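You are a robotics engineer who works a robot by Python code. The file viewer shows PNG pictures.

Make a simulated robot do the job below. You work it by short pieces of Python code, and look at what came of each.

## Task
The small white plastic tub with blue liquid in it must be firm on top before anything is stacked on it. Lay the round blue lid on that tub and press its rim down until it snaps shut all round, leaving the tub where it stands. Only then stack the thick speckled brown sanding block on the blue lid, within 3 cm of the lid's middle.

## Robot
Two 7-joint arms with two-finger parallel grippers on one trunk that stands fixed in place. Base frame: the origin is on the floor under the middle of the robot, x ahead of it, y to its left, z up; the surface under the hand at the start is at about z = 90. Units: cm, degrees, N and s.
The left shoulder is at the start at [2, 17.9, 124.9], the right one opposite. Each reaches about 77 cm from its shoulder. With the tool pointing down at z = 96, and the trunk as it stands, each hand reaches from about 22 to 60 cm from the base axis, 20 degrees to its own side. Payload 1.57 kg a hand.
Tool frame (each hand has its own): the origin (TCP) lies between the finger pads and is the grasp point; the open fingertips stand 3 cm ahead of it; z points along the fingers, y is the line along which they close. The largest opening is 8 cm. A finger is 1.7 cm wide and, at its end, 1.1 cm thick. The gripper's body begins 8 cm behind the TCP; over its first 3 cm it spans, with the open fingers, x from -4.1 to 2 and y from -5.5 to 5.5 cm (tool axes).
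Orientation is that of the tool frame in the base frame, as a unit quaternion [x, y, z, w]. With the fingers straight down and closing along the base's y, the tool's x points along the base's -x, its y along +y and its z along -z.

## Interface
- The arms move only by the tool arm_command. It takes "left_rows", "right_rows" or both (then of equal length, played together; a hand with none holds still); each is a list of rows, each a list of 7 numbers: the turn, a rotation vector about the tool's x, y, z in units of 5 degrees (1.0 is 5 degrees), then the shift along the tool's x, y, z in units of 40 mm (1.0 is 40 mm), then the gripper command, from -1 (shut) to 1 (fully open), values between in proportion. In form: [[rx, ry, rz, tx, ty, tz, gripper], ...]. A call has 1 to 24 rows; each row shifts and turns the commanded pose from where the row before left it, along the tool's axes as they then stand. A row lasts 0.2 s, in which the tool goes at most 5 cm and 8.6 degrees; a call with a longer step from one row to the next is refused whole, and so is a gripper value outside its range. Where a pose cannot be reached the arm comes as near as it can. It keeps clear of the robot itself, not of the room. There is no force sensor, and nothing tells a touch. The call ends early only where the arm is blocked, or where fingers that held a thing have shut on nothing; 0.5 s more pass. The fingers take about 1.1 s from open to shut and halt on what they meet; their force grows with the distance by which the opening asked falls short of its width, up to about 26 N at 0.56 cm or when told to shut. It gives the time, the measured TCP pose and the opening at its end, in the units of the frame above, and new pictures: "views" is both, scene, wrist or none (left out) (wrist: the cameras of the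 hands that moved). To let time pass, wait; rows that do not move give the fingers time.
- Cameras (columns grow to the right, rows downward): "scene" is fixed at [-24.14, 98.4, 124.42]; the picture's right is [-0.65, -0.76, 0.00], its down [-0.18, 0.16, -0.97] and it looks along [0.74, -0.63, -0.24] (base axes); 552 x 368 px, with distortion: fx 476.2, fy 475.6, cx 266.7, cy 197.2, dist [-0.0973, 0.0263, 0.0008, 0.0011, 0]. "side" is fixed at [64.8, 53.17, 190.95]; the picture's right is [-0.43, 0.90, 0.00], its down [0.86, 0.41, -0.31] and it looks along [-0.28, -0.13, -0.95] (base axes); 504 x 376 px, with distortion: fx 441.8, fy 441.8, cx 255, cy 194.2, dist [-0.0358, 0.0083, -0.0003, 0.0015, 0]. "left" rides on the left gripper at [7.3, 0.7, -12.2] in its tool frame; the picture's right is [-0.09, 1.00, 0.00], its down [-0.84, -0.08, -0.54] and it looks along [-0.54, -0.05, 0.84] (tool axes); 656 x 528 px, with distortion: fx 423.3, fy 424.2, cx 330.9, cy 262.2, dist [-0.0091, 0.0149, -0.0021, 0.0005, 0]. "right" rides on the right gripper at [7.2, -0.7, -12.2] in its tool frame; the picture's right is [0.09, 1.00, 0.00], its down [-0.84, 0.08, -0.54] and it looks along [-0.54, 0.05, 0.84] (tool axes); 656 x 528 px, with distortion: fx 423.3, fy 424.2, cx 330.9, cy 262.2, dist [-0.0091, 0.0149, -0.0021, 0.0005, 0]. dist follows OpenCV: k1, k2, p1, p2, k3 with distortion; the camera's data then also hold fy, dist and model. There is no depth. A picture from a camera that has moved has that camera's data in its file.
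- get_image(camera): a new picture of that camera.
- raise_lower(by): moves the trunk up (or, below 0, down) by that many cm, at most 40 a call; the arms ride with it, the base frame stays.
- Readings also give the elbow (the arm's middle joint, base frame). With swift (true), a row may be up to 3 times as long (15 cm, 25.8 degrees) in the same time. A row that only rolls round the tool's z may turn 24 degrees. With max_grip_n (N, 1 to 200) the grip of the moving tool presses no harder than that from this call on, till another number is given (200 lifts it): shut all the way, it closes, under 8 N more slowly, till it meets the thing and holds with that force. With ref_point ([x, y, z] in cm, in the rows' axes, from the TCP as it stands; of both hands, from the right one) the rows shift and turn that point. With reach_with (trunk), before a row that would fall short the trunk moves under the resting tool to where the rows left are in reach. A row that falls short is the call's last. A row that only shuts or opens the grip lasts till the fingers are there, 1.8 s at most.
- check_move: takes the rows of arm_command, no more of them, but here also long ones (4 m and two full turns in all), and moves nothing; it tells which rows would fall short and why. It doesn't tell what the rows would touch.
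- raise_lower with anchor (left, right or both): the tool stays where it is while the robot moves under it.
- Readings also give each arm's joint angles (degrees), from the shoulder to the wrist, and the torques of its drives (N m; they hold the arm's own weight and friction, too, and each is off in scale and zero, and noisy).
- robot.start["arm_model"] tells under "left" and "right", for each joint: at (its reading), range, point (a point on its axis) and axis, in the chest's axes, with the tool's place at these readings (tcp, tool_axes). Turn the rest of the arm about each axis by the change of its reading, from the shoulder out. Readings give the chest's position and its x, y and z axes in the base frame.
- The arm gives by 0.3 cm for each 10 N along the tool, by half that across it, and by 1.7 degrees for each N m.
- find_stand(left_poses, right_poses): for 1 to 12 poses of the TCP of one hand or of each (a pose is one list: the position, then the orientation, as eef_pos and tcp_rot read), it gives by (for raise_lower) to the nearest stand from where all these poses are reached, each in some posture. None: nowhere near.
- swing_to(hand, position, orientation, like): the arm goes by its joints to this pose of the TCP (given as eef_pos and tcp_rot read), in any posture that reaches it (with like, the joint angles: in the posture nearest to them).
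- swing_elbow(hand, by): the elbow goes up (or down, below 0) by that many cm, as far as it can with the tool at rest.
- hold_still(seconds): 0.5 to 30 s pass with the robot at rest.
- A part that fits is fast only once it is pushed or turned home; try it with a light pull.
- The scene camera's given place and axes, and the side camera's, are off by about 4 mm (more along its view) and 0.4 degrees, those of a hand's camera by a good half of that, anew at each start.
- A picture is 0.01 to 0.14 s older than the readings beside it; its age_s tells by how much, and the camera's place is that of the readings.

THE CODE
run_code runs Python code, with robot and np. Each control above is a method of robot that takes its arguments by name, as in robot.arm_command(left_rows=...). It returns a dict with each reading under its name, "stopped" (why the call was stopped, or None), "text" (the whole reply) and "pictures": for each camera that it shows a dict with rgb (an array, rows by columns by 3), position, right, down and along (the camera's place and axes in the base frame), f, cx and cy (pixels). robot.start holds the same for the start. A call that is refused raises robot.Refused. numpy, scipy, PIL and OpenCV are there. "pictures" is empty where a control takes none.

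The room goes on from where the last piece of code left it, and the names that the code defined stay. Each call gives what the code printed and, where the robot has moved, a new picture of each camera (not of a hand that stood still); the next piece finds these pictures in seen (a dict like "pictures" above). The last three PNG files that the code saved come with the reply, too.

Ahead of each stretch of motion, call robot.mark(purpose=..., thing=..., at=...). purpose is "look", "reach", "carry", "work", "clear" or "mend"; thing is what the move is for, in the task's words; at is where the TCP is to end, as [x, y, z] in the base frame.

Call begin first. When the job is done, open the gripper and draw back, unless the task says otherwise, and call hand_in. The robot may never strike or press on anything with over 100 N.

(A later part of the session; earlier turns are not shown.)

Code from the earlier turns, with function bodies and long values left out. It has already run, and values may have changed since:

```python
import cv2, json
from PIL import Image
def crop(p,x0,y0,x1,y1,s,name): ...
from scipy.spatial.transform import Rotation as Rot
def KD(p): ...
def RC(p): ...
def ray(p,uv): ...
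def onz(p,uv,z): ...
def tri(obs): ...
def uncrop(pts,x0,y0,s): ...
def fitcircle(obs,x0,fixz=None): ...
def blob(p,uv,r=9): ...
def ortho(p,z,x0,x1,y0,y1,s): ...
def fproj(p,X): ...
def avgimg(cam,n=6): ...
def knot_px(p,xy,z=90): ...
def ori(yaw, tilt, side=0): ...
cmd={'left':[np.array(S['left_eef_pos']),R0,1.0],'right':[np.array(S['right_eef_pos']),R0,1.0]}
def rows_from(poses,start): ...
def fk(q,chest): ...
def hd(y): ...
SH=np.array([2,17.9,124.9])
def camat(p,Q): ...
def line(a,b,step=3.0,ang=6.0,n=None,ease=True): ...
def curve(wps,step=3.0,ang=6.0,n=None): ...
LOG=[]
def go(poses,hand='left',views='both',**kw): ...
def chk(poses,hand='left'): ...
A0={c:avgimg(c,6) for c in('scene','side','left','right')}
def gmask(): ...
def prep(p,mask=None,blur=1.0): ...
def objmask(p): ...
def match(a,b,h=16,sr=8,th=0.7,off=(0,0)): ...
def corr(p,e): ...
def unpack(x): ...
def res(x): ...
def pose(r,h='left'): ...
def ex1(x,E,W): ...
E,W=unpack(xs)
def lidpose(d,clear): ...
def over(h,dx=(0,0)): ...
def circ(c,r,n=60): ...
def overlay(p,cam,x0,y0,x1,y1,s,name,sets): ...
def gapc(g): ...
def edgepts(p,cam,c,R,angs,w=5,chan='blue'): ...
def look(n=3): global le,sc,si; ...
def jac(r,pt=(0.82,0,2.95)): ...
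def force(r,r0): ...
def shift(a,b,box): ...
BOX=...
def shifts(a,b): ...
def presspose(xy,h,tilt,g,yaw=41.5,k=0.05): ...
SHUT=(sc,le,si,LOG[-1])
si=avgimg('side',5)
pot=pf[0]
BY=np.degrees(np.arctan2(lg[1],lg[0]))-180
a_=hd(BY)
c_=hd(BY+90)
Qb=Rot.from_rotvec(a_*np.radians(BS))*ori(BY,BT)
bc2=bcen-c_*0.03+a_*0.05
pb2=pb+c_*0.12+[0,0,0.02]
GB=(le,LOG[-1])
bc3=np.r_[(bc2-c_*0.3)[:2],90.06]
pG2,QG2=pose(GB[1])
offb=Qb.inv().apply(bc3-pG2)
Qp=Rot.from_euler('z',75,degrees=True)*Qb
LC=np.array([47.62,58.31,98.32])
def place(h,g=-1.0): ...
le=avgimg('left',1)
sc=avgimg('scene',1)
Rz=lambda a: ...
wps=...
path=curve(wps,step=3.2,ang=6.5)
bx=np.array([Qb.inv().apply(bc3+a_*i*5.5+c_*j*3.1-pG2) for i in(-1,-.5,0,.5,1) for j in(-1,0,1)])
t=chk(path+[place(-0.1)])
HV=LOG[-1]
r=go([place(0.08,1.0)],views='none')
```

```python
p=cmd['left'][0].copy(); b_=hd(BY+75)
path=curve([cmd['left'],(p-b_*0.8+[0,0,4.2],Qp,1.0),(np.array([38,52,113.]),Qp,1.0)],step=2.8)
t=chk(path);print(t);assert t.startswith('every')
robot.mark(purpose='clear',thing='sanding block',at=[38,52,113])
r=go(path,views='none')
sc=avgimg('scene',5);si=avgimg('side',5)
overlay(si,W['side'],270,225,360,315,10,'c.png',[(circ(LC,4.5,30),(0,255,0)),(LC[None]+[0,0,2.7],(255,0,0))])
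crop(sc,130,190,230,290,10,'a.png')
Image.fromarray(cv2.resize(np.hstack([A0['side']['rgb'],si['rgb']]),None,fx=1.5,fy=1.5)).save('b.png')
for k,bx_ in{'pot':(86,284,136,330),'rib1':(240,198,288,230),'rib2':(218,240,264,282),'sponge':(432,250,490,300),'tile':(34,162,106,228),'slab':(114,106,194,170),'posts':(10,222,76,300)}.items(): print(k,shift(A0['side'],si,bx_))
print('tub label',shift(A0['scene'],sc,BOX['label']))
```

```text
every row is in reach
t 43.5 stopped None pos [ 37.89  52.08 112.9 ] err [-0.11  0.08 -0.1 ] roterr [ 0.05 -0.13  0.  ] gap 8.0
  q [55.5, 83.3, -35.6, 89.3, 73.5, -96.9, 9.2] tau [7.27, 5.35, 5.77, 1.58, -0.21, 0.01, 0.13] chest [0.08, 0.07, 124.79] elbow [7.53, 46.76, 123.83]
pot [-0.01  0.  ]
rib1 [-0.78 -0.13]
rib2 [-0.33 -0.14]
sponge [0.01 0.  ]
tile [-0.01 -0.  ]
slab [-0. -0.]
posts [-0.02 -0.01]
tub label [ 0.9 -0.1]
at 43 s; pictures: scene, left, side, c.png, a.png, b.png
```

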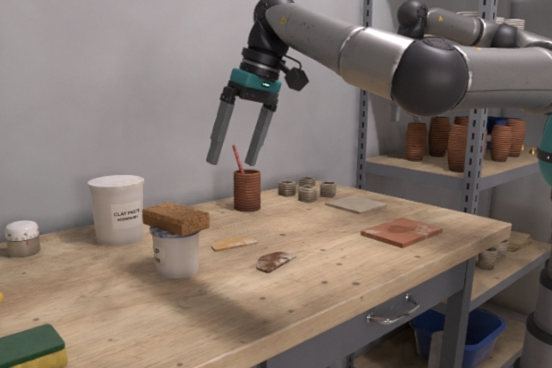

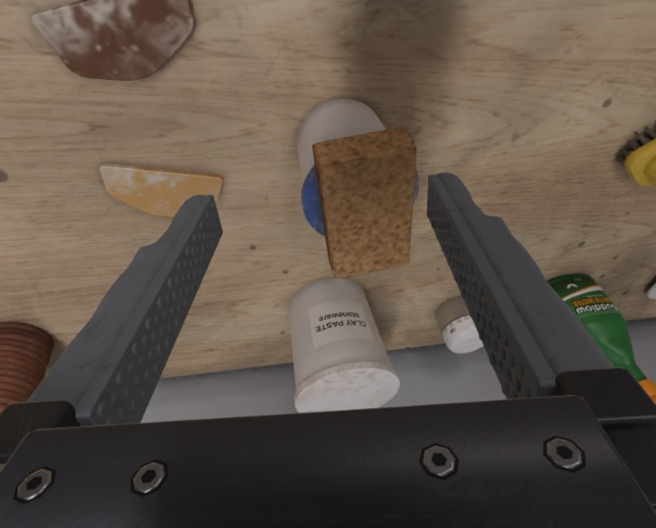

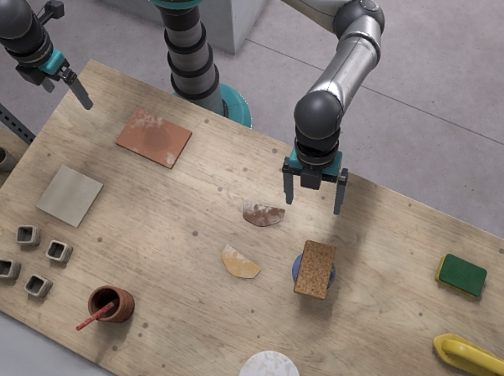

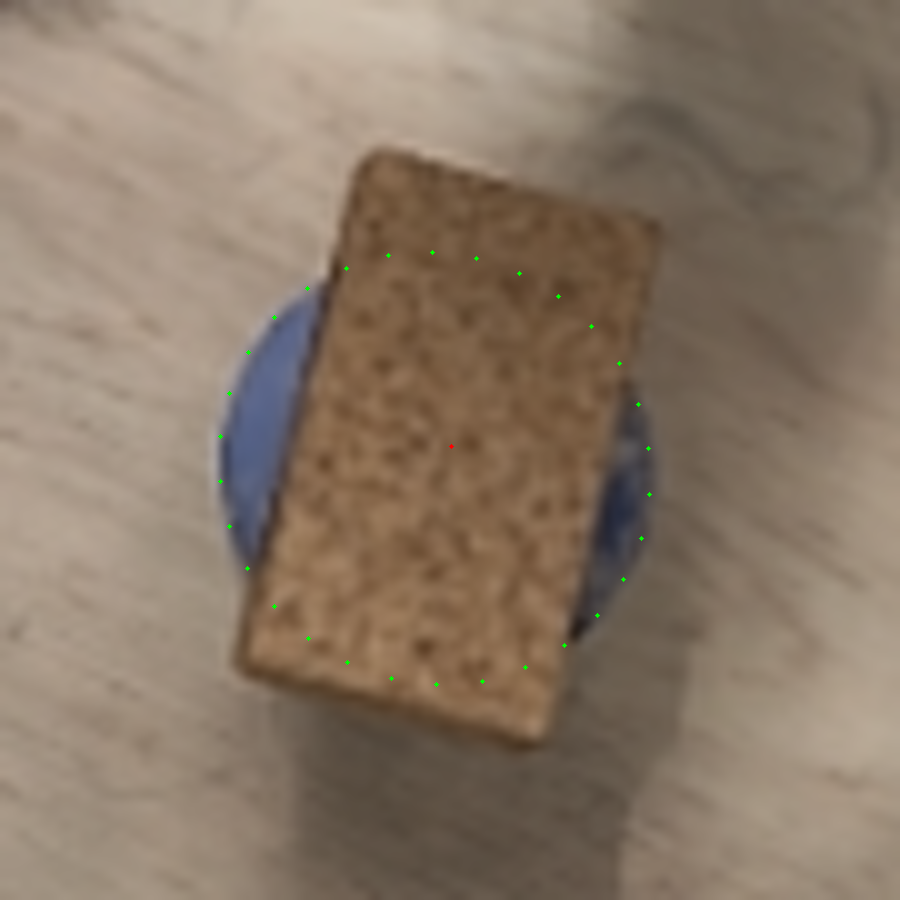

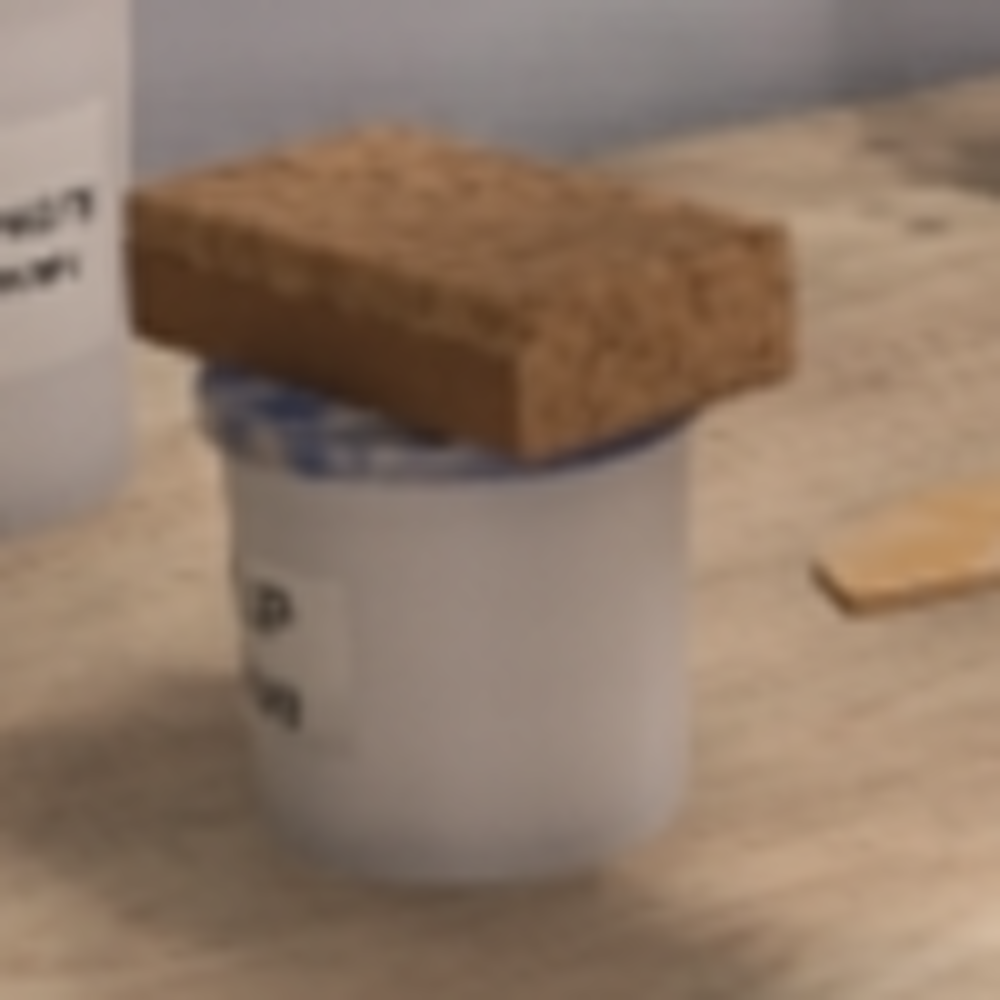

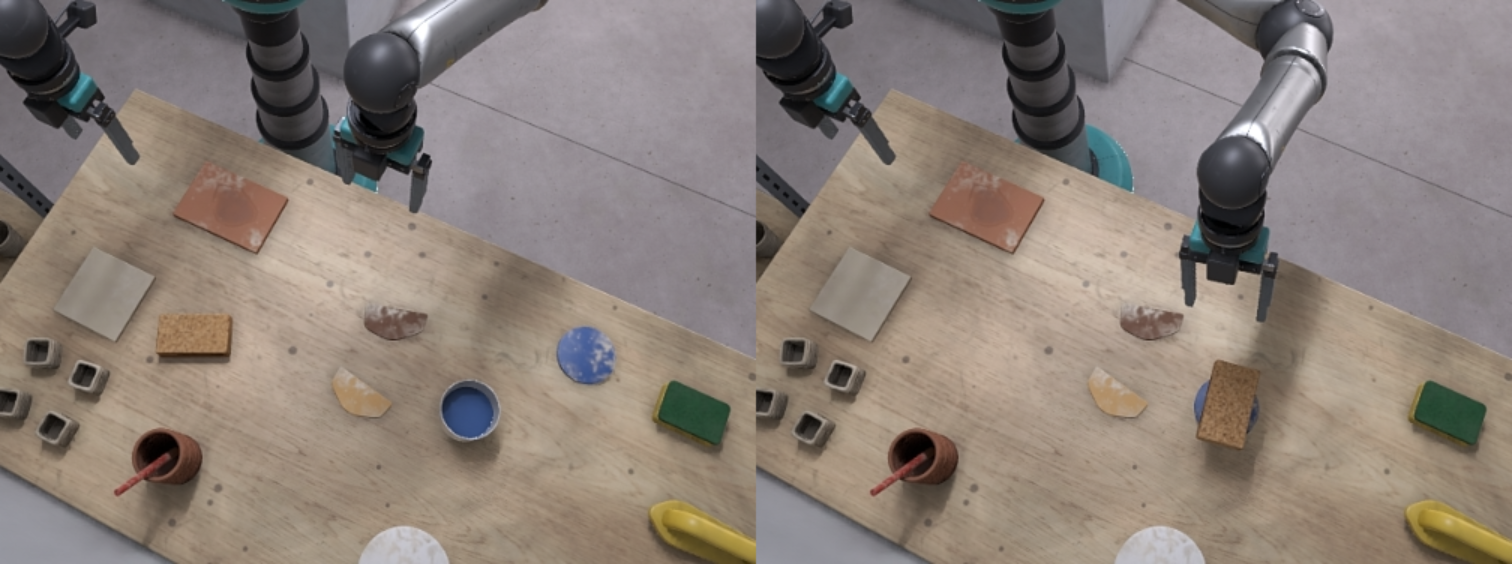

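Request:
hand_in()

```text
Handed in.
```

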